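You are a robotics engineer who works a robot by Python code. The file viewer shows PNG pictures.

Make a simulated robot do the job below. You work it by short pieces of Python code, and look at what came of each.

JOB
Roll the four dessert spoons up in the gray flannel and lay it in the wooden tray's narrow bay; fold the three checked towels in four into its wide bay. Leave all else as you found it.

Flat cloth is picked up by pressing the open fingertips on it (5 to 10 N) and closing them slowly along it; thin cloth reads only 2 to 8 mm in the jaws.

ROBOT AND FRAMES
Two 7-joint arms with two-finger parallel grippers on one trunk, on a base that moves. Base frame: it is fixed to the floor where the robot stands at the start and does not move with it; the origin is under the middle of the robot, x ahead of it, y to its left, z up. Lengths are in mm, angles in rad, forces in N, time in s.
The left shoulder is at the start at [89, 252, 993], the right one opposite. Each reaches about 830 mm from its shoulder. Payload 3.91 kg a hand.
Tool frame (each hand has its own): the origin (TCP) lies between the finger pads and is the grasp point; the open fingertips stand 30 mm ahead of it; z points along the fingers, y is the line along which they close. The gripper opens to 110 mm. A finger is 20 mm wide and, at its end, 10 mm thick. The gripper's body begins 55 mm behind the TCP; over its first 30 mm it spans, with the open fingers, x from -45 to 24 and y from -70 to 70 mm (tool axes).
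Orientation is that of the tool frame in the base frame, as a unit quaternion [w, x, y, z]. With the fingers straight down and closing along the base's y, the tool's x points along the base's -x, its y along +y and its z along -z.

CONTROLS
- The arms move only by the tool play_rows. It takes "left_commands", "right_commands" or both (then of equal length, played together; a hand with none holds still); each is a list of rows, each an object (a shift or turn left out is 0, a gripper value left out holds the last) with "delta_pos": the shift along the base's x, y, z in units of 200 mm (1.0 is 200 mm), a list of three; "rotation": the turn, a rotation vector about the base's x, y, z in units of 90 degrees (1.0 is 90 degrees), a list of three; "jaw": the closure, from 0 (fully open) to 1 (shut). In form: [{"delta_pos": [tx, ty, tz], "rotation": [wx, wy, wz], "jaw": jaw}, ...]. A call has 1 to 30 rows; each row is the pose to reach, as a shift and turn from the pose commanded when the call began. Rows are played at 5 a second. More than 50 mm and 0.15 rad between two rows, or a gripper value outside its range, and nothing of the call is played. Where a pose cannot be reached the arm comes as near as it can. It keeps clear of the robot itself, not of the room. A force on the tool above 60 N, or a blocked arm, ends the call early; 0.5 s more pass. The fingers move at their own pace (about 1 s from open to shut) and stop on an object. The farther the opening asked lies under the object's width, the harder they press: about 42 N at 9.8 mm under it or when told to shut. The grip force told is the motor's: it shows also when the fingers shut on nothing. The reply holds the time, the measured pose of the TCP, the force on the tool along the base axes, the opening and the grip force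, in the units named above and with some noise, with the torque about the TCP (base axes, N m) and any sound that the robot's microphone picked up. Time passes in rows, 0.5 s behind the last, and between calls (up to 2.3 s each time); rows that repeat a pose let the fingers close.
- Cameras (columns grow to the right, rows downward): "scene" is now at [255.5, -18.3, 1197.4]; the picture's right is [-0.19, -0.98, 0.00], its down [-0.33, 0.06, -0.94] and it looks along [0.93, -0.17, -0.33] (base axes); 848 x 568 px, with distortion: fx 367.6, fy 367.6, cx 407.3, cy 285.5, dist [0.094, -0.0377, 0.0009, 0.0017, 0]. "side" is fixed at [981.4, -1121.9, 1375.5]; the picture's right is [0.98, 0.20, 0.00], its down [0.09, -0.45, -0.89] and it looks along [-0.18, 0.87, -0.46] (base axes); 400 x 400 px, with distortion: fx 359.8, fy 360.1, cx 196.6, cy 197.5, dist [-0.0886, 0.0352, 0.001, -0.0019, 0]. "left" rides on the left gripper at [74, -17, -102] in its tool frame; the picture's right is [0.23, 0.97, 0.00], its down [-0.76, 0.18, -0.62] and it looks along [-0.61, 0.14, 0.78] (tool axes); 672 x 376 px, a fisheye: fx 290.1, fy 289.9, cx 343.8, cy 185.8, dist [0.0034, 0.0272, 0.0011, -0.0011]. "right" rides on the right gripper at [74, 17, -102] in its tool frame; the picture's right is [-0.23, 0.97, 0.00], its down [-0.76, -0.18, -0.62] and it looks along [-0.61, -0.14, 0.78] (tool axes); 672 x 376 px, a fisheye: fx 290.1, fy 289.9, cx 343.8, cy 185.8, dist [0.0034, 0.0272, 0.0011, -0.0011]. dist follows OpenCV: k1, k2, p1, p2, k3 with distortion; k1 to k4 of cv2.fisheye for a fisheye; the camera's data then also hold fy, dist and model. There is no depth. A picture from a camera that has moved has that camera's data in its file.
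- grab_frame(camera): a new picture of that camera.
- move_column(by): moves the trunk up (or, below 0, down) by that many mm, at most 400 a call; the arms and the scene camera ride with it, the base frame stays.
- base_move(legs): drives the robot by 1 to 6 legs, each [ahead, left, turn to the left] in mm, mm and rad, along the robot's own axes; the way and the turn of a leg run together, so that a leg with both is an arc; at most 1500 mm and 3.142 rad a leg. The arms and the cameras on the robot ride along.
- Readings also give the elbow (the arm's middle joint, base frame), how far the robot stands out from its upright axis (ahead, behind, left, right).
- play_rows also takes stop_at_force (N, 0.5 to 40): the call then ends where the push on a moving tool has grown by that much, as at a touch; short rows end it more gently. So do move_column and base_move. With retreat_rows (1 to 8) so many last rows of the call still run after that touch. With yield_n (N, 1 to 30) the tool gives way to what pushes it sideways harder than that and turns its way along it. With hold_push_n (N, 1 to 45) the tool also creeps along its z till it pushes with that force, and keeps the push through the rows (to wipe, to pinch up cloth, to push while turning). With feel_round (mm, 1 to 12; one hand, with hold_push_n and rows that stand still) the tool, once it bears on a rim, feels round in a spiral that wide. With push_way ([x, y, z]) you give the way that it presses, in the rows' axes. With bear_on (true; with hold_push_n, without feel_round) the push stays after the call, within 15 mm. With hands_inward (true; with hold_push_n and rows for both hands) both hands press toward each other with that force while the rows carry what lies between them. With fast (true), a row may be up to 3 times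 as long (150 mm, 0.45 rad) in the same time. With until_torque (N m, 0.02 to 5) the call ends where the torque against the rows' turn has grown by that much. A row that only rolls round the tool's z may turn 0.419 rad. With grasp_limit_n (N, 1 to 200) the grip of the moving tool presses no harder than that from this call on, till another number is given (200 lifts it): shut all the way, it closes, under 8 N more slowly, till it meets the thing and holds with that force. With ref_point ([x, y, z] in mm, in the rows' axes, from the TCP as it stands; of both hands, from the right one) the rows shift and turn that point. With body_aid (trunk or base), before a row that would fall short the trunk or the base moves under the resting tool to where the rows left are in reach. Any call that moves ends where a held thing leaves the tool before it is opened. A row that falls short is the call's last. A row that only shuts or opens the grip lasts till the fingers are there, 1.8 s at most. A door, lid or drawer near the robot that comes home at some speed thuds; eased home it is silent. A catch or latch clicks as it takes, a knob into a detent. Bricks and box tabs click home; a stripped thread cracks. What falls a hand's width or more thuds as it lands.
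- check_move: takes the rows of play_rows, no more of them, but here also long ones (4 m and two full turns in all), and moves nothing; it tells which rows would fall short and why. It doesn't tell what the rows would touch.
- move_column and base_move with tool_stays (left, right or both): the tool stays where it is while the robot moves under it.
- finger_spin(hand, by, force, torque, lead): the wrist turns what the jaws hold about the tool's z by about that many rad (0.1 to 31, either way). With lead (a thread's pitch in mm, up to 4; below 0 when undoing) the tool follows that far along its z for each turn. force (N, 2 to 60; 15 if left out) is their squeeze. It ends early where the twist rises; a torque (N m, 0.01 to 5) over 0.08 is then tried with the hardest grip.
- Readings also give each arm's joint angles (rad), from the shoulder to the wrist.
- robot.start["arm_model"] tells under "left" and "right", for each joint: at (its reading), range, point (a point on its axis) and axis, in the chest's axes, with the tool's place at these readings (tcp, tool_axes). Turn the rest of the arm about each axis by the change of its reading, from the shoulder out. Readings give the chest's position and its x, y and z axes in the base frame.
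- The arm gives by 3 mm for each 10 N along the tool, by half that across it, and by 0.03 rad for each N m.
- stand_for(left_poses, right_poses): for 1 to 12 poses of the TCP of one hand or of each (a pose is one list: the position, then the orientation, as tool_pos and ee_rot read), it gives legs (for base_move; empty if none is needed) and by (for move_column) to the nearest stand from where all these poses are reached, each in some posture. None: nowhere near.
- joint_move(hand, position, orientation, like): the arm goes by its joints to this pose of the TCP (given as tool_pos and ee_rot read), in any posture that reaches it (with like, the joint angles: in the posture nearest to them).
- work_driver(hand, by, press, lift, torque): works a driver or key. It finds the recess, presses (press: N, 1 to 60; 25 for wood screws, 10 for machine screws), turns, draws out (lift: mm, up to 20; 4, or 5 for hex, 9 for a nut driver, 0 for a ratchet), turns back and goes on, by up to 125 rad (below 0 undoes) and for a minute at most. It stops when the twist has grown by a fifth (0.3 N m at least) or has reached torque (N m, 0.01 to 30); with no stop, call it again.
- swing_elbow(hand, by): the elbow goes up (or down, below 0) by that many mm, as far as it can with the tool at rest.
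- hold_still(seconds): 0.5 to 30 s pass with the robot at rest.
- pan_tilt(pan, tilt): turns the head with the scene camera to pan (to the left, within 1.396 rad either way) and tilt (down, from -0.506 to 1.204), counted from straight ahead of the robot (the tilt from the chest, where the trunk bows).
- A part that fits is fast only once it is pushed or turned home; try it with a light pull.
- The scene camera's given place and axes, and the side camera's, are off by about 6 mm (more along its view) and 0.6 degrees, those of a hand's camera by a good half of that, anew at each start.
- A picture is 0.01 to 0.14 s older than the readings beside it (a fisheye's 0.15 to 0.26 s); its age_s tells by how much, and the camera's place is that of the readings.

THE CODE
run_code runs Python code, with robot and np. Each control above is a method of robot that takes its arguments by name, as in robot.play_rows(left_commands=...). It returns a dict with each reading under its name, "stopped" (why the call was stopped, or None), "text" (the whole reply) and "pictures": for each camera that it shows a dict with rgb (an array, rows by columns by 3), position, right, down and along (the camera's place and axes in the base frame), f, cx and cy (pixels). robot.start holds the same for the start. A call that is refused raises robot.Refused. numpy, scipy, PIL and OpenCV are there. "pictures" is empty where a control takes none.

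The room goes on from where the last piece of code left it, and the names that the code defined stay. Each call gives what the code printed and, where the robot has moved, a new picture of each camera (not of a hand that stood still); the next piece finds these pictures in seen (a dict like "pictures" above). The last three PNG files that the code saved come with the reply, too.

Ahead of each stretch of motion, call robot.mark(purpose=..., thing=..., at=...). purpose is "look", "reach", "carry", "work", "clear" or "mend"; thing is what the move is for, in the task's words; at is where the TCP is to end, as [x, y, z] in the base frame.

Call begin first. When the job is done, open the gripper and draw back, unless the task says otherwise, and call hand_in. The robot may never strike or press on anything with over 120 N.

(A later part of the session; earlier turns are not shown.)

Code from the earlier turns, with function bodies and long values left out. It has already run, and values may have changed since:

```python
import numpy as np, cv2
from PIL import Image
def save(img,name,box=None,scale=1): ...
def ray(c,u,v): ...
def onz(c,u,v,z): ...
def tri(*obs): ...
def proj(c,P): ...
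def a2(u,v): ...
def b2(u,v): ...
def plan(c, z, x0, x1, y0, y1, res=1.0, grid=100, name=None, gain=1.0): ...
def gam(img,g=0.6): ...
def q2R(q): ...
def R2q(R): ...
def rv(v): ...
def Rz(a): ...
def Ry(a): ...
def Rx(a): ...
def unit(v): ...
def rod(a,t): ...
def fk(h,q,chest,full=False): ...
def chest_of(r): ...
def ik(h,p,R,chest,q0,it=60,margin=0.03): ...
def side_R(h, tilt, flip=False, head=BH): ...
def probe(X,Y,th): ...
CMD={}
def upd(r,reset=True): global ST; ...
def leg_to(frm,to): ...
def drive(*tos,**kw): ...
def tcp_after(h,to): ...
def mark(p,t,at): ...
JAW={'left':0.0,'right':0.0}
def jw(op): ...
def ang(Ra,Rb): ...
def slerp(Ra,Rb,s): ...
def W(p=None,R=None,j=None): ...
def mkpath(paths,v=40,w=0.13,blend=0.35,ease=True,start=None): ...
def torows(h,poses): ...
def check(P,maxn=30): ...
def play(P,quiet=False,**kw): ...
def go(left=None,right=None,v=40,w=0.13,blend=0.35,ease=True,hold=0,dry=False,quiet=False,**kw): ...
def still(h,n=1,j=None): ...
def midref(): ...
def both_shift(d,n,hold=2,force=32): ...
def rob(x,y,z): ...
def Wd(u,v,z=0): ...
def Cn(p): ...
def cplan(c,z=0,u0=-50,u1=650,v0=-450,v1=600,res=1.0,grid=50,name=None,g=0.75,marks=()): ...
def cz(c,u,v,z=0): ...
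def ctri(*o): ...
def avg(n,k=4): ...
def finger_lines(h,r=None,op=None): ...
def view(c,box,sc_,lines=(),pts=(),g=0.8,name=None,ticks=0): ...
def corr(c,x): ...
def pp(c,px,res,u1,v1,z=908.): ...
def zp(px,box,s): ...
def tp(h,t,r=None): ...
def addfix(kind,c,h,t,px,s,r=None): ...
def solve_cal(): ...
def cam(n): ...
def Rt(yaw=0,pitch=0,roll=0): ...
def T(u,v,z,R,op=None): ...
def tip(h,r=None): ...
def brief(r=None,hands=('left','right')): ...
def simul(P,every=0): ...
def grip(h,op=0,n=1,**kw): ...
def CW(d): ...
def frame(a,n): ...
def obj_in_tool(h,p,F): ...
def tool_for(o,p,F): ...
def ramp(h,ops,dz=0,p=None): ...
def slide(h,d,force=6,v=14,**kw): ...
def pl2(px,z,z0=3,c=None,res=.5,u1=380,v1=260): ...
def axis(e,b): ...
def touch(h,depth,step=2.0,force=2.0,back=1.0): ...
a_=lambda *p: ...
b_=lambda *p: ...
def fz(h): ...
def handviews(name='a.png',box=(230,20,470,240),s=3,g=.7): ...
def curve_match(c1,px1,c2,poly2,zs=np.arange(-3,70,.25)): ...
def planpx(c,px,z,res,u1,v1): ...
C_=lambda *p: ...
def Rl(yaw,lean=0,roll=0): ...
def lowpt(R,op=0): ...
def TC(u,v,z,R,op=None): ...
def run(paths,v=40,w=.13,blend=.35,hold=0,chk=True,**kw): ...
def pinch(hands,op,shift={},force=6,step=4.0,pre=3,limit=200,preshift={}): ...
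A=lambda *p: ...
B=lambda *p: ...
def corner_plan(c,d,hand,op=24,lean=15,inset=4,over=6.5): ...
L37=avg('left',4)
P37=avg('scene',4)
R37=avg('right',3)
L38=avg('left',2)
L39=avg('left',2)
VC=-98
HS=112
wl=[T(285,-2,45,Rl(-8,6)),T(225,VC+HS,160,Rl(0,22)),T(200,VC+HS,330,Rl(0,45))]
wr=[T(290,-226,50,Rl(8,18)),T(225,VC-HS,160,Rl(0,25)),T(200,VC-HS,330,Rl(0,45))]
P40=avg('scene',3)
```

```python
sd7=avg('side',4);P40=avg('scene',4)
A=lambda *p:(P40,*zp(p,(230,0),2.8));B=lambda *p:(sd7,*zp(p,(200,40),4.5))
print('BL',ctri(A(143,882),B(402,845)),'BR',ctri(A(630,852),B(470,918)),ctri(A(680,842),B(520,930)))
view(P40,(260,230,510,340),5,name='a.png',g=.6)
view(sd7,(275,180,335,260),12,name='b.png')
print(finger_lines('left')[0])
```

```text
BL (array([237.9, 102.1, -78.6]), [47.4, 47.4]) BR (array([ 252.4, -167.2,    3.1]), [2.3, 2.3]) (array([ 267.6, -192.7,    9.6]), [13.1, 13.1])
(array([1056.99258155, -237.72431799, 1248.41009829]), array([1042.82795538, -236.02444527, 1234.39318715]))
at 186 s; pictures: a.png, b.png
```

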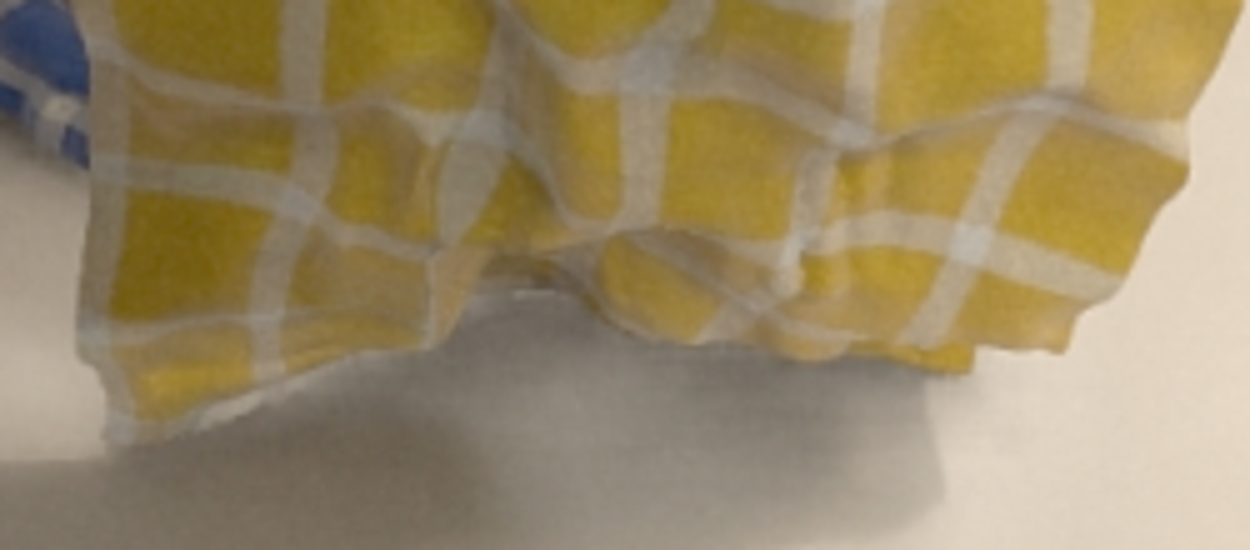

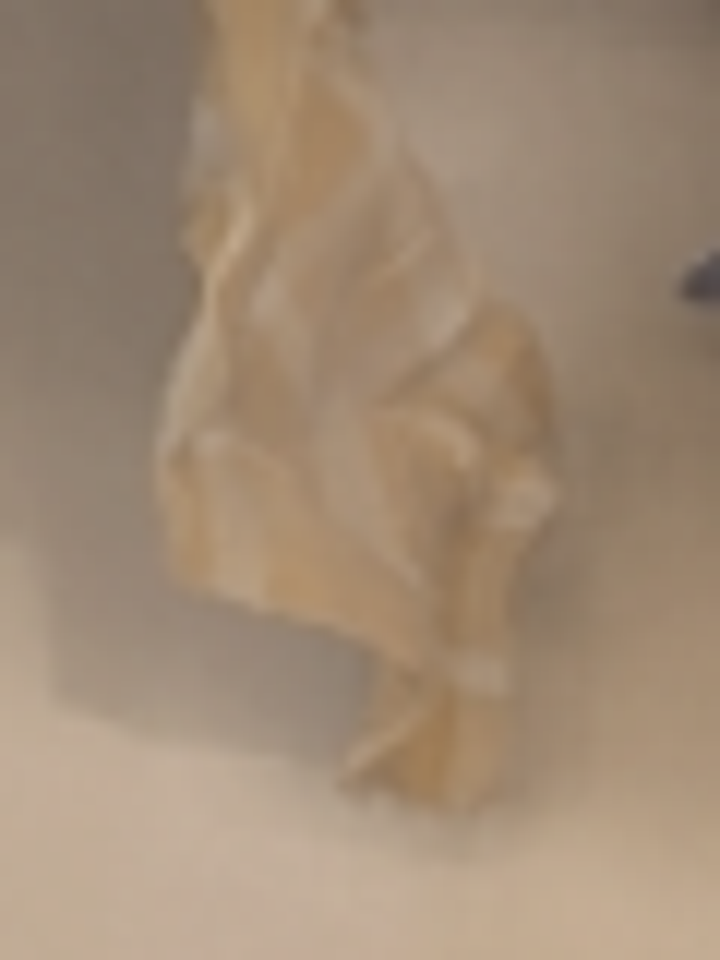

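```python
import inspect
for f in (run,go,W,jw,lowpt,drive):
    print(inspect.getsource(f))
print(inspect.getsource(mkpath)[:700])
cs=avg('scene');cd=avg('side')
view(cs,(0,0,848,568),1.4,name='s.png');view(cd,(60,80,340,330),3.5,name='d.png')
cplan(cs,0,-30,680,-400,560,0.9,name='p.png');
```

```text
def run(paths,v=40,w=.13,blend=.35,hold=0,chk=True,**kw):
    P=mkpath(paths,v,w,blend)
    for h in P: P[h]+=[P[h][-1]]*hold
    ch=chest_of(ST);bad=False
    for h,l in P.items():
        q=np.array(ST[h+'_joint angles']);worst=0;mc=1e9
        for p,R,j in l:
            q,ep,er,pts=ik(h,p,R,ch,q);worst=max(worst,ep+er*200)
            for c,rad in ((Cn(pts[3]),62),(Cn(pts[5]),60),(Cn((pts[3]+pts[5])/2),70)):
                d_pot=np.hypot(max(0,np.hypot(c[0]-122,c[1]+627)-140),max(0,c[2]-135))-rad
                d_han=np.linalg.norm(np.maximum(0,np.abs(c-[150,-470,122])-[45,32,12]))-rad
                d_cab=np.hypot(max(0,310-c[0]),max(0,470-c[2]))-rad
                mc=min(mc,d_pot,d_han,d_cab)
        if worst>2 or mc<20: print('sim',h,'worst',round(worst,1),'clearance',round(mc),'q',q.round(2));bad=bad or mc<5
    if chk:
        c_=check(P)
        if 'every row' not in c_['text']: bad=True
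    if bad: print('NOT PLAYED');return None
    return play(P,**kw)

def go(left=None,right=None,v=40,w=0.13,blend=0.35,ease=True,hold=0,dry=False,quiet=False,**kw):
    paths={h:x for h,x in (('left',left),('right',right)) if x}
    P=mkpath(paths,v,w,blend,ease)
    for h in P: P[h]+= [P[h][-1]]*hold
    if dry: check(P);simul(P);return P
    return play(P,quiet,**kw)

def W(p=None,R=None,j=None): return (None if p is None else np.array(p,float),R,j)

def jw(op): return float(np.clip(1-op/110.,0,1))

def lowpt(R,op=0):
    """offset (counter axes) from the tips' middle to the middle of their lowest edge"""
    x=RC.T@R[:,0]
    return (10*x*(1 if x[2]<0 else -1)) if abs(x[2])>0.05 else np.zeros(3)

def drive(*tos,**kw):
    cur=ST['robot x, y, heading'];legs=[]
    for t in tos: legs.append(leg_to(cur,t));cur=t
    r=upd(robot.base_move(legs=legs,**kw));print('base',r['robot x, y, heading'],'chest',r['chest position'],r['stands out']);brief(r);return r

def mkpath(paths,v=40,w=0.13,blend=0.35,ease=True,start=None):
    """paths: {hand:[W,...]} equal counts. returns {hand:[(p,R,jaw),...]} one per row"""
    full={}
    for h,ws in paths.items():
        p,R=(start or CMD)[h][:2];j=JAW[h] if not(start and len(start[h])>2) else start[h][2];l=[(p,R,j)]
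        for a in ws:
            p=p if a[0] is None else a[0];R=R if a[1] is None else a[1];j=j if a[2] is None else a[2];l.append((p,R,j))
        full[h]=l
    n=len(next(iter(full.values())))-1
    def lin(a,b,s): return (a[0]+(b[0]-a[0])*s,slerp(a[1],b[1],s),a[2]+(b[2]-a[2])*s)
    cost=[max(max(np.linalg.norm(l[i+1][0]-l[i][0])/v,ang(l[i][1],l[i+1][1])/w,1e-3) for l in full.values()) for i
at 186 s; pictures: s.png, d.png, p.png
```

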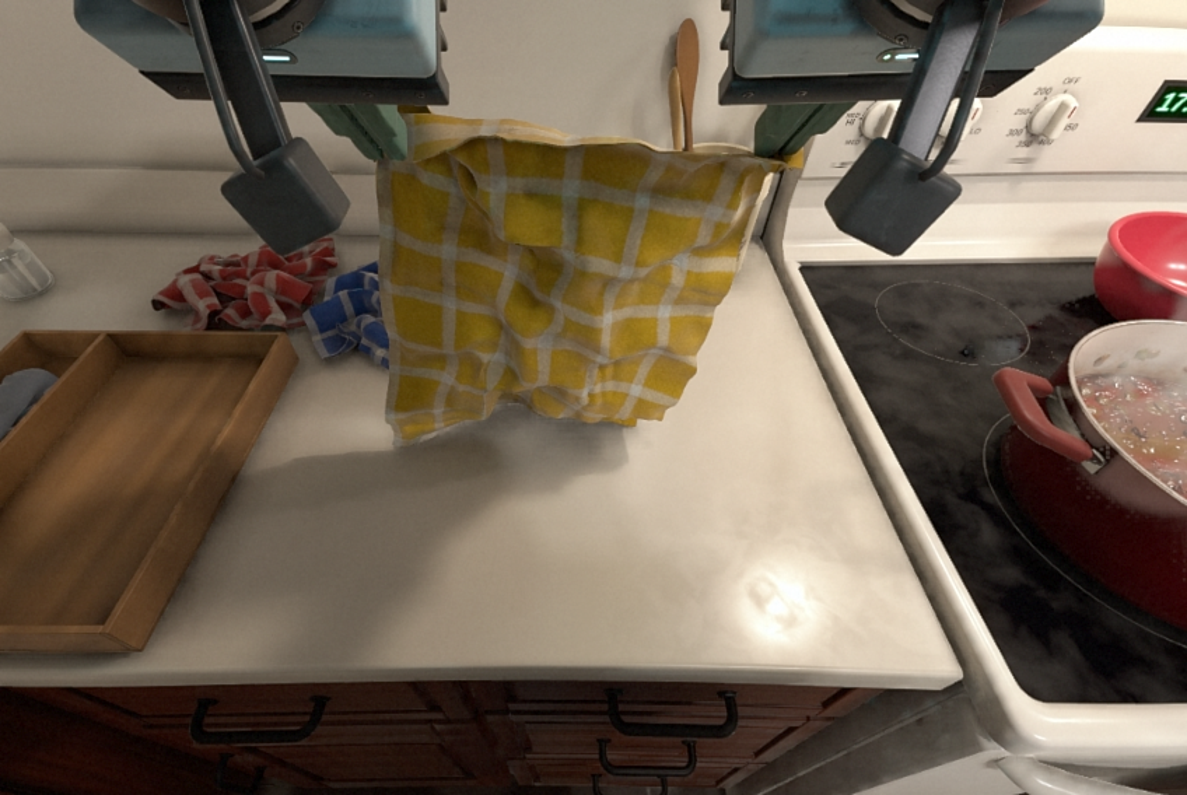

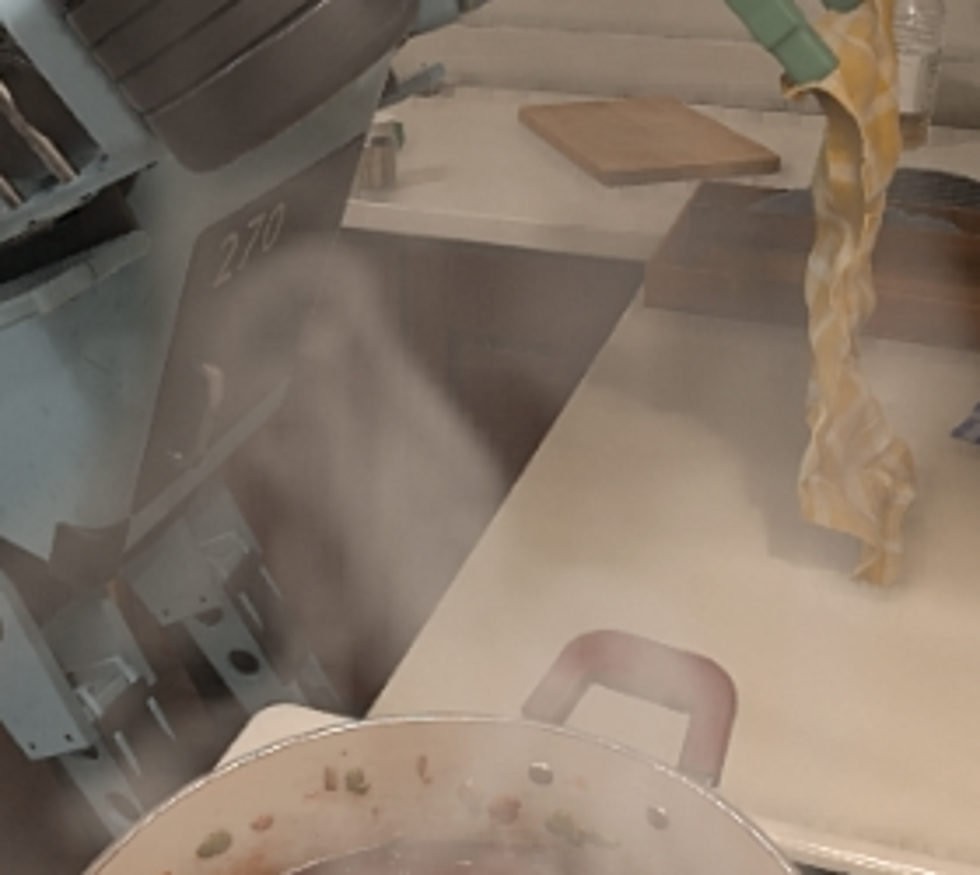

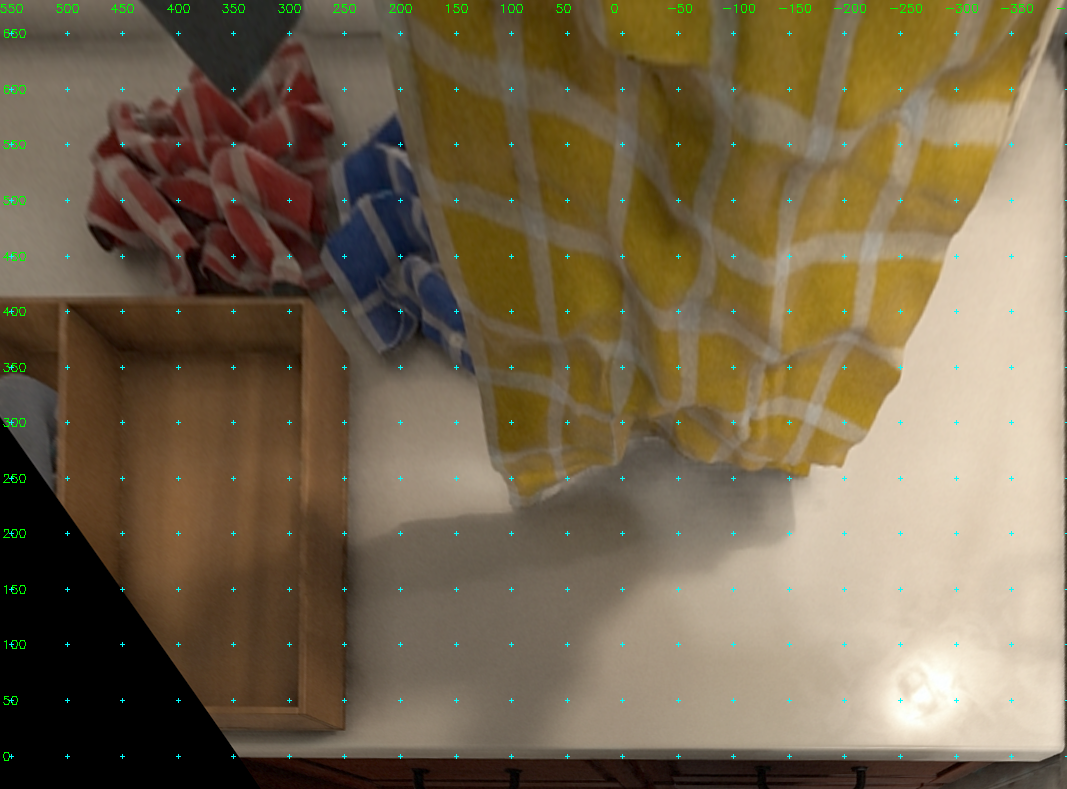

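```python
mark('work','yellow checked towel',Wd(30,-38,42))
vl,vr=-38,-262.5
pl=[(250,-15,343,52),(372,0,341,60),(345,0,308,56),(120,0,80,25),(32,0,12,10)]
L=[T(u,vl-dv*1.5 if dv else vl,z,Rl(0,le)) for u,dv,z,le in pl]
Rr=[T(u,vr-dv*1.5 if dv else vr,z,Rl(0,le)) for u,dv,z,le in pl]
r=run({'left':L,'right':Rr},v=28,w=.1,blend=.3)
cs=avg('scene');cd=avg('side')
view(cs,(0,0,848,568),1.4,name='s.png');view(cd,(60,80,340,330),3.5,name='d.png')
cplan(cs,0,-30,480,-400,200,0.6,name='p.png');
```

```text
sim right worst 13.8 clearance 59 q [ 1.83  0.79 -1.71  2.48 -1.93  1.52 -1.43]
check 24 rows: right hand would fall short: row 24 (row 24: joint 4 at its end (1 is at the shoulder); short by 15.0 mm and 0.035 rad; the last pose is in reach with the trunk moved by 50.0 mm; with body_aid the robot looks for a place from which the rows are in reach)
NOT PLAYED
at 186 s; pictures: scene, side, s.png, d.png, p.png
```

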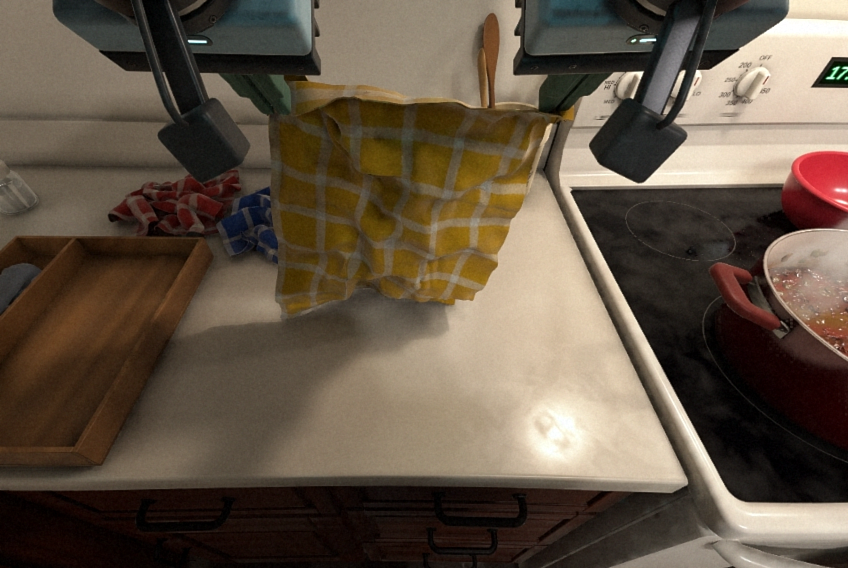

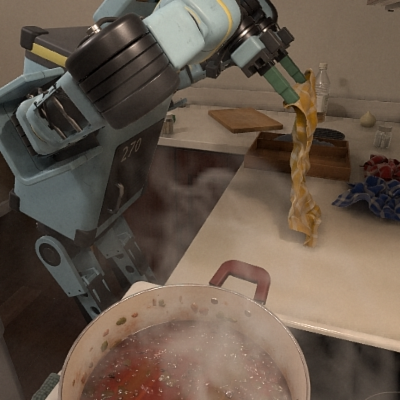

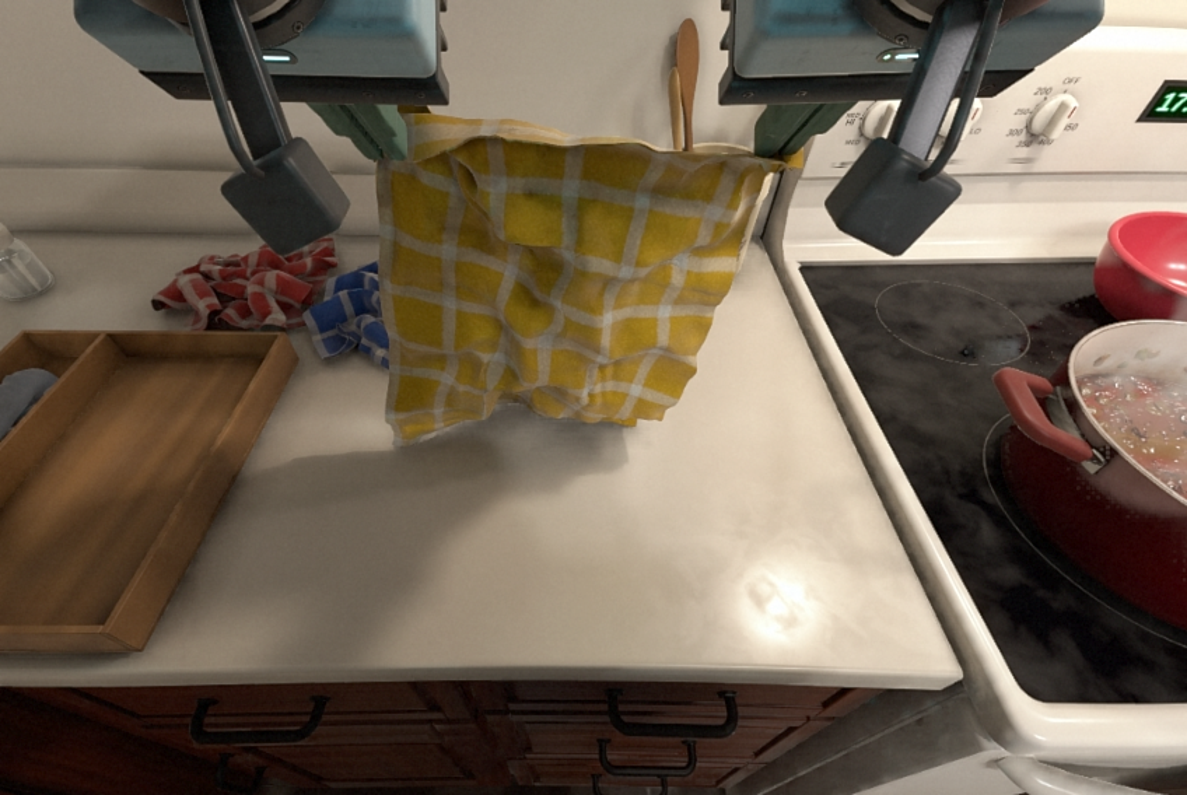

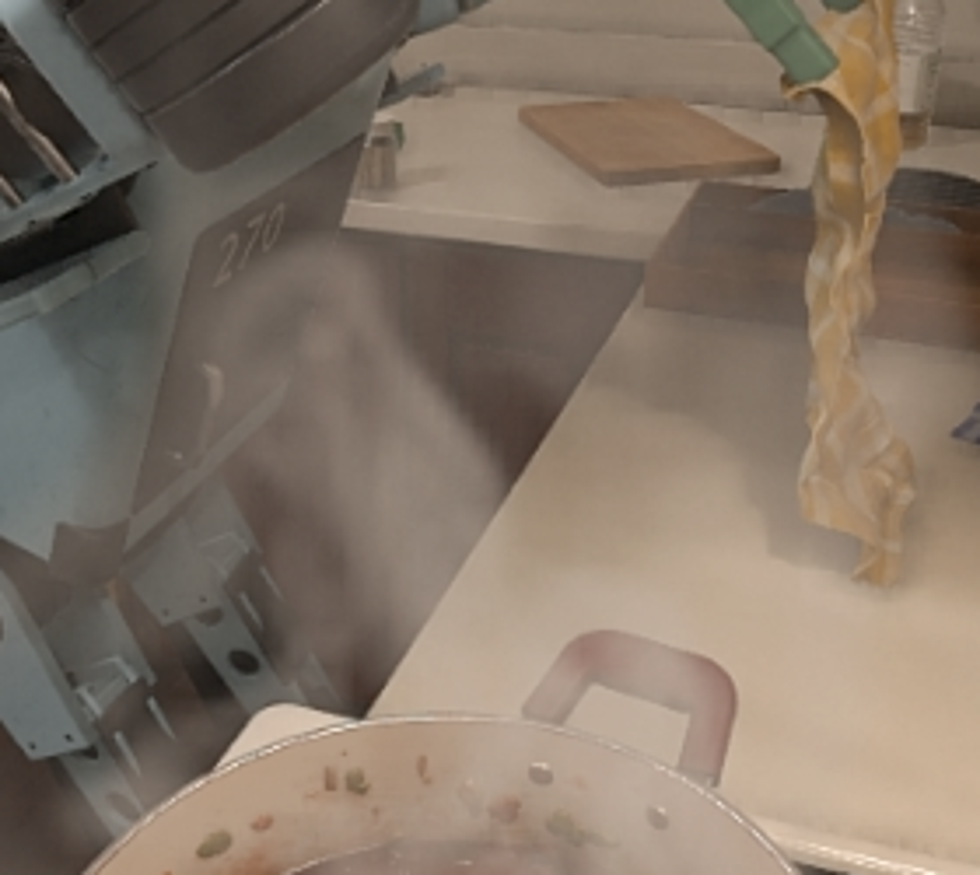

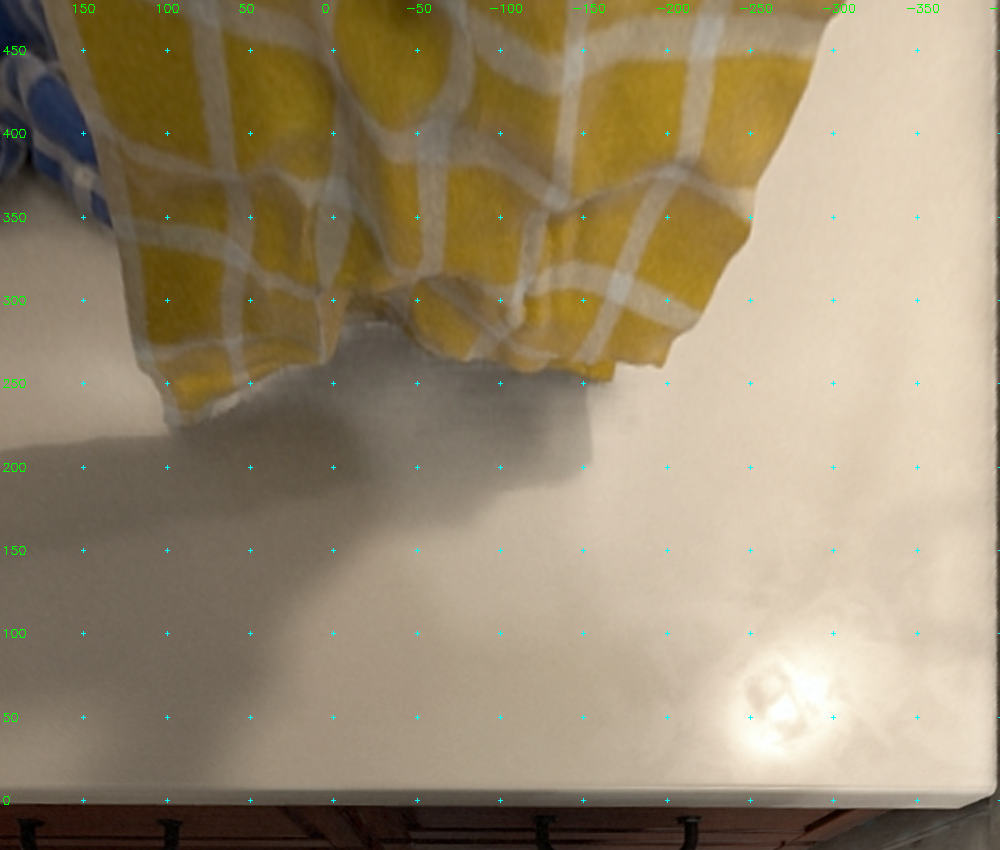

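```python
pl=[(250,-15,343,52),(372,0,341,60),(345,0,308,56),(130,0,90,15),(36,0,12,0)]
L=[T(u,vl-dv*1.5 if dv else vl,z,Rl(0,le)) for u,dv,z,le in pl]
Rr=[T(u,vr-dv*1.5 if dv else vr,z,Rl(0,le)) for u,dv,z,le in pl]
r=run({'left':L,'right':Rr},v=28,w=.1,blend=.3)
cs=avg('scene')
cplan(cs,0,-30,480,-400,200,0.6,name='p.png');
```

```text
check 24 rows: every row is in reach
t 191.0 stopped: None
  left tip [ 35.5 -37.8  10. ] z [-0.01  0.01 -1.  ] y [0.   1.   0.01] F [ 0.6 -0.5  0. ] open 2.2 grip 42.0 q [1.74, 0.43, -1.59, 2.22, -1.74, 1.6, -1.36] elb [ 74. 267. 230.]
  right tip [  35.9 -262.5   10.2] z [-0.01 -0.   -1.  ] y [ 0.01  1.   -0.  ] F [-0.5 -0.3  0.8] open 1.3 grip 41.7 q [1.79, 0.81, -1.64, 2.39, -1.74, 1.53, -1.54] elb [  14. -568.  250.]
at 191 s; pictures: scene, right, left, side, p.png
```

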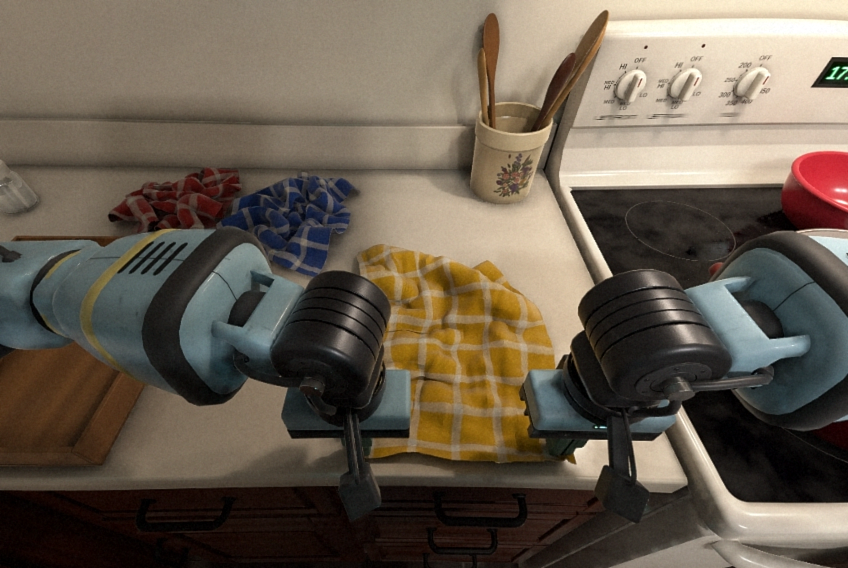

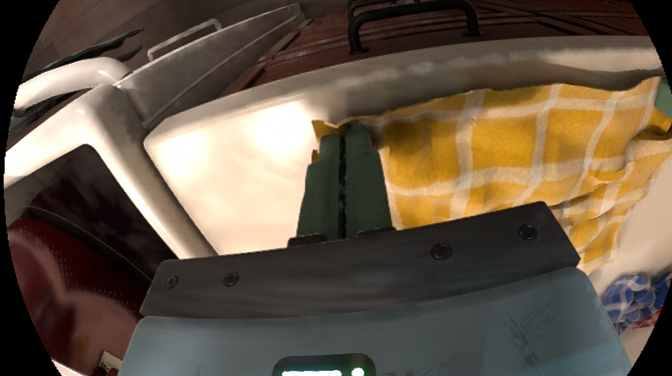

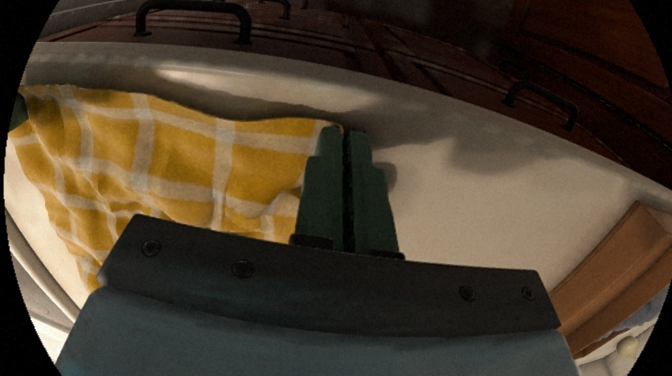

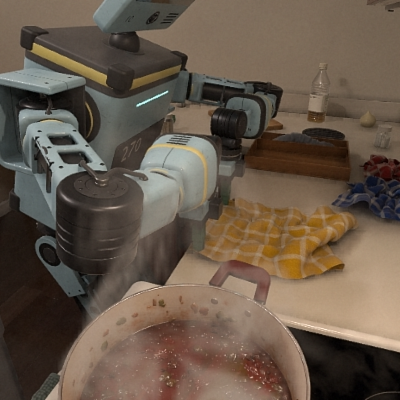

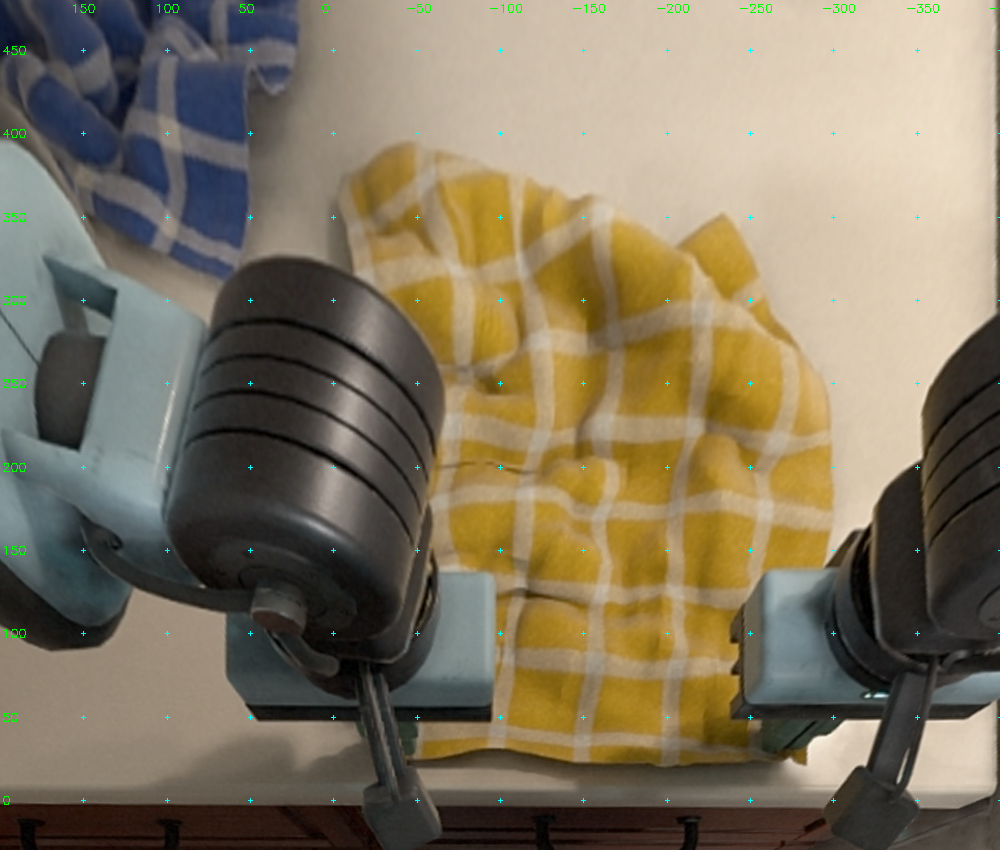

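```python
cs=avg('scene',6);cd=avg('side',8)
view(cs,(340,225,590,400),4.5,name='s.png',ticks=20);view(cd,(195,180,375,300),6,name='d.png',ticks=20)
```

```text
at 191 s; pictures: s.png, d.png
```

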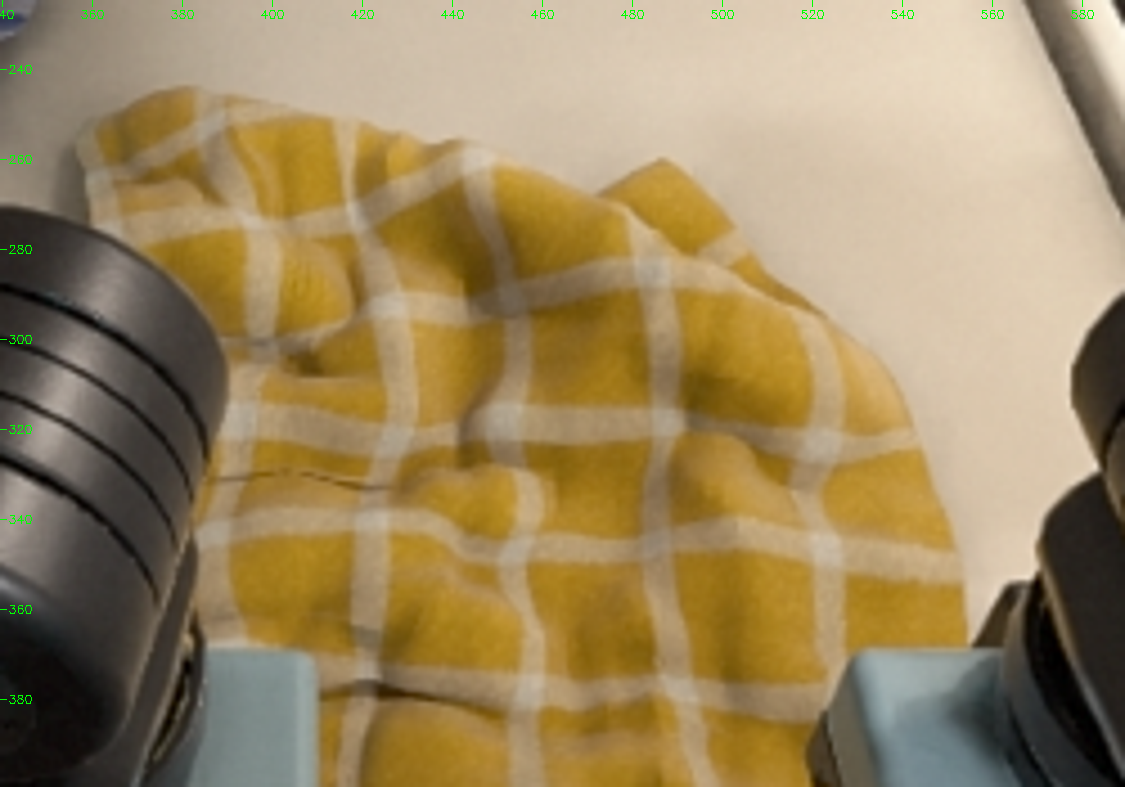

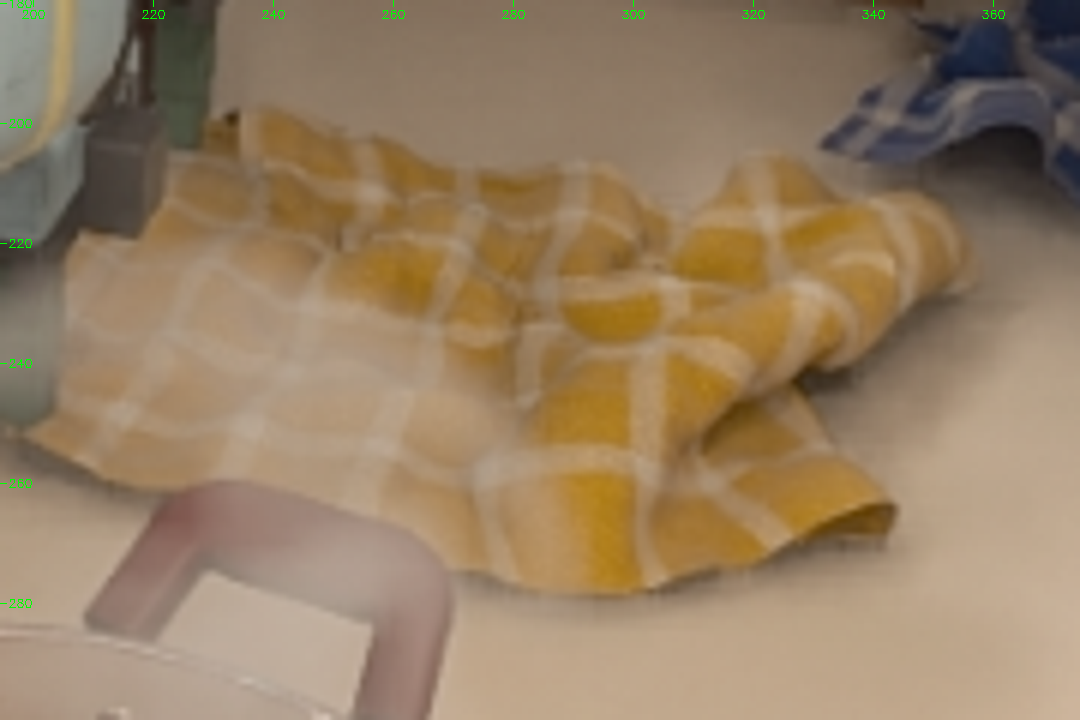

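```python
def unpinch(hands,op=30,shift={},force=4,step=5.0,pre=2):
    n=int(np.ceil(op/step));P={}
    for h in hands:
        p,R=CMD[h];d=CW(shift.get(h,[0,0,0]))
        P[h]=[(p,R,JAW[h])]*pre+[(p+d*(i+1)/n,R,jw(op*(i+1)/n)) for i in range(n)]
        P[h]+=[P[h][-1]]
    r=play(P,hold_push_n=force,push_way=[0,0,-1])
    return r
mark('work','yellow checked towel',Wd(36,-20,31))
go(left=[T(36,-38,3,Rl(0,0))],right=[T(36,-262.5,3,Rl(0,0))],quiet=True)
r=unpinch(('left','right'),34,{'left':[0,19,0],'right':[0,-19,0]},force=4)
mark('reach','yellow checked towel, far corners',Wd(230,80,140))
r=run({'left':[T(40,-17,35,Rl(0,0),34),T(230,85,120,Rl(0,15),30)],'right':[T(40,-283,35,Rl(0,0),34),T(230,-350,140,Rl(0,15),30)]},chk=False)
cs=avg('scene',6);cd=avg('side',8)
cplan(cs,0,-30,480,-400,200,0.6,name='p.png');view(cd,(185,180,375,300),5.5,name='d.png',ticks=20);
```

```text
t 194.4 stopped: None
  left tip [ 35.  -18.9   2.2] z [-0. -0. -1.] y [ 0.  1. -0.] F [-0.3 -3.5  4. ] open 33.8 grip 0.6 q [1.73, 0.5, -1.61, 2.26, -1.78, 1.57, -1.38] elb [ 64. 289. 226.]
  right tip [  35.2 -282.1    2.1] z [-0.  0. -1.] y [0.01 1.   0.  ] F [-0.   1.8  3.6] open 33.7 grip 0.2 q [1.77, 0.88, -1.65, 2.41, -1.78, 1.51, -1.6] elb [  -4. -588.  246.]
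t 196.6 stopped: None
  left tip [230.5  85.7 118.4] z [ 0.25  0.01 -0.97] y [-0.01  1.    0.  ] F [ 0.6 -0.7 -0.8] open 31.0 grip 0.3 q [1.93, 0.73, -1.44, 1.91, -1.76, 1.6, -1.97] elb [ 32. 355. 290.]
  right tip [ 230.5 -350.5  139.7] z [ 0.26 -0.01 -0.97] y [-0.    1.   -0.01] F [-0.6 -0.5  0.4] open 30.6 grip 0.1 q [2.0, 0.91, -1.47, 1.93, -1.69, 1.58, -2.14] elb [  -9. -594.  306.]
at 197 s; pictures: scene, right, left, side, p.png, d.png
```

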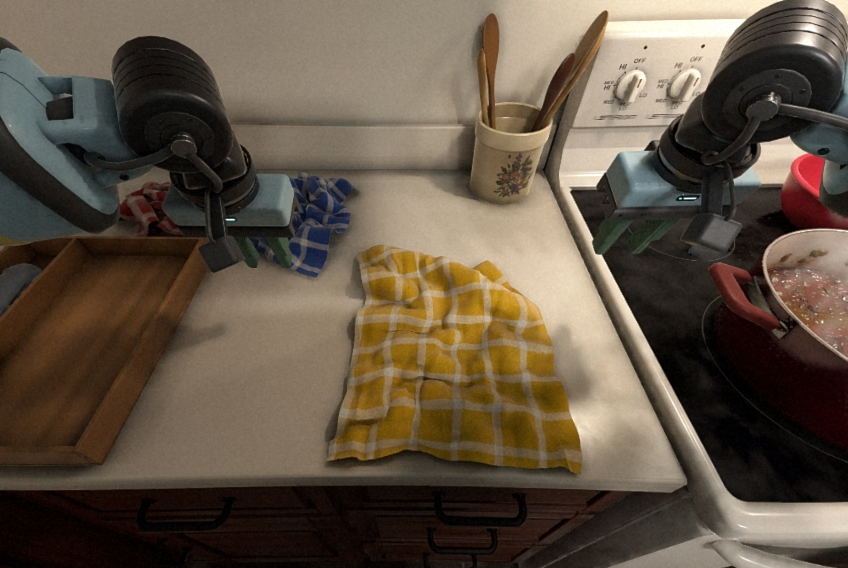

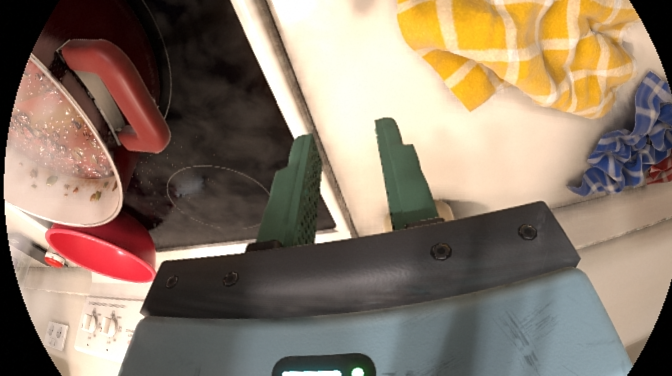

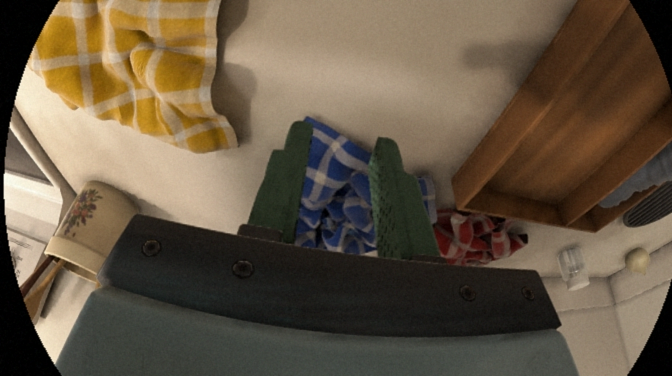

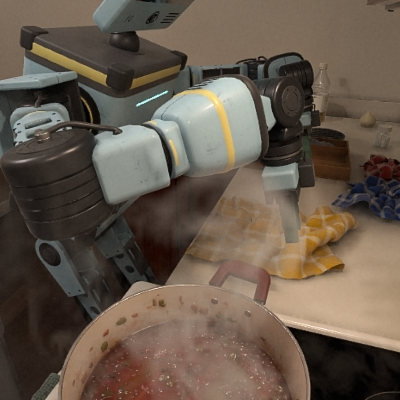

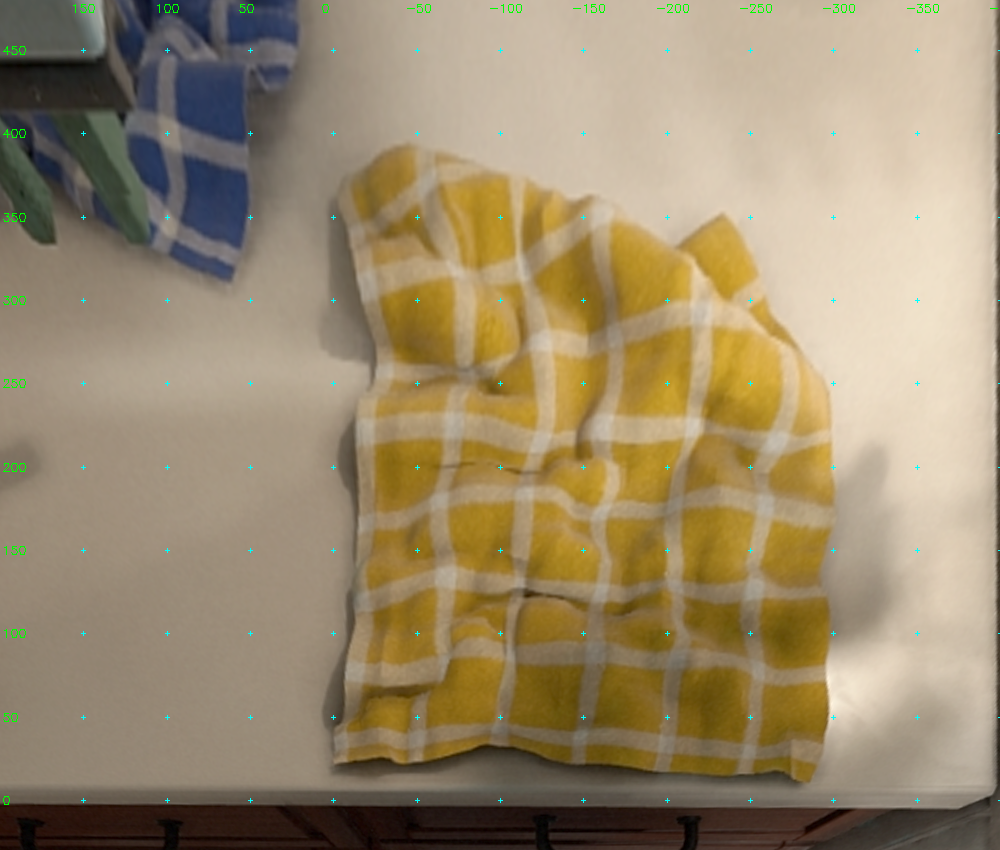

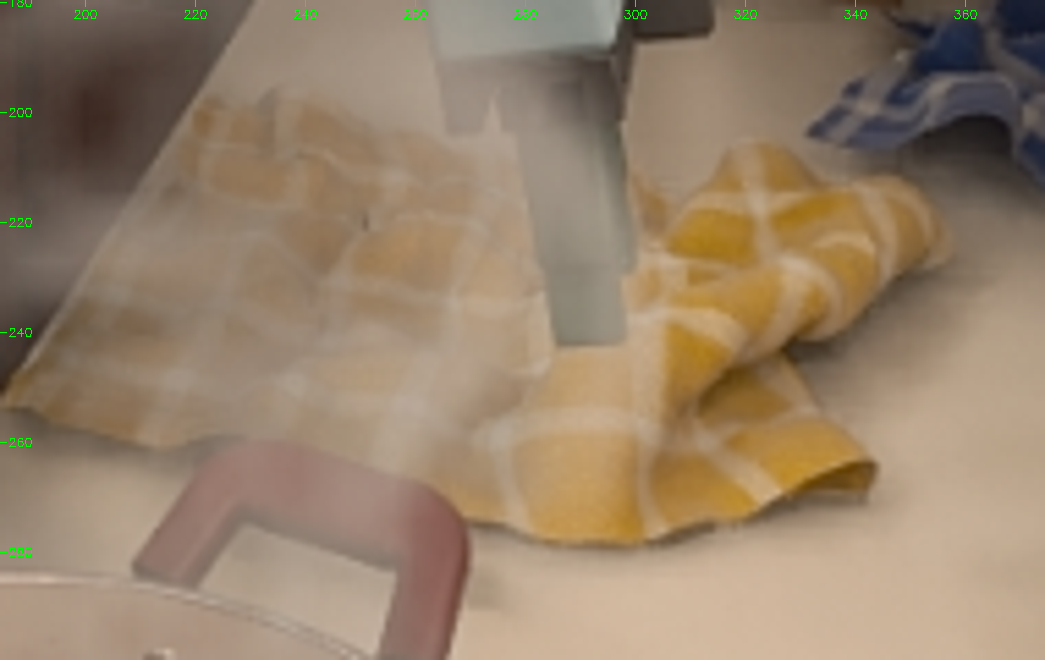

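```python
cl=avg('left',6);cr=avg('right',6)
view(cl,(20,0,270,170),4.5,name='l.png',ticks=20);view(cr,(385,0,650,135),4.5,name='r.png',ticks=20,g=1.3)
a=cplan(cl,10,180,440,-330,30,0.5,g=.8);b=cplan(cr,10,180,440,-330,30,0.5,g=1.3)
Image.fromarray(np.vstack([a,b])).save('p.png')
```

```text
at 197 s; pictures: l.png, r.png, p.png
```

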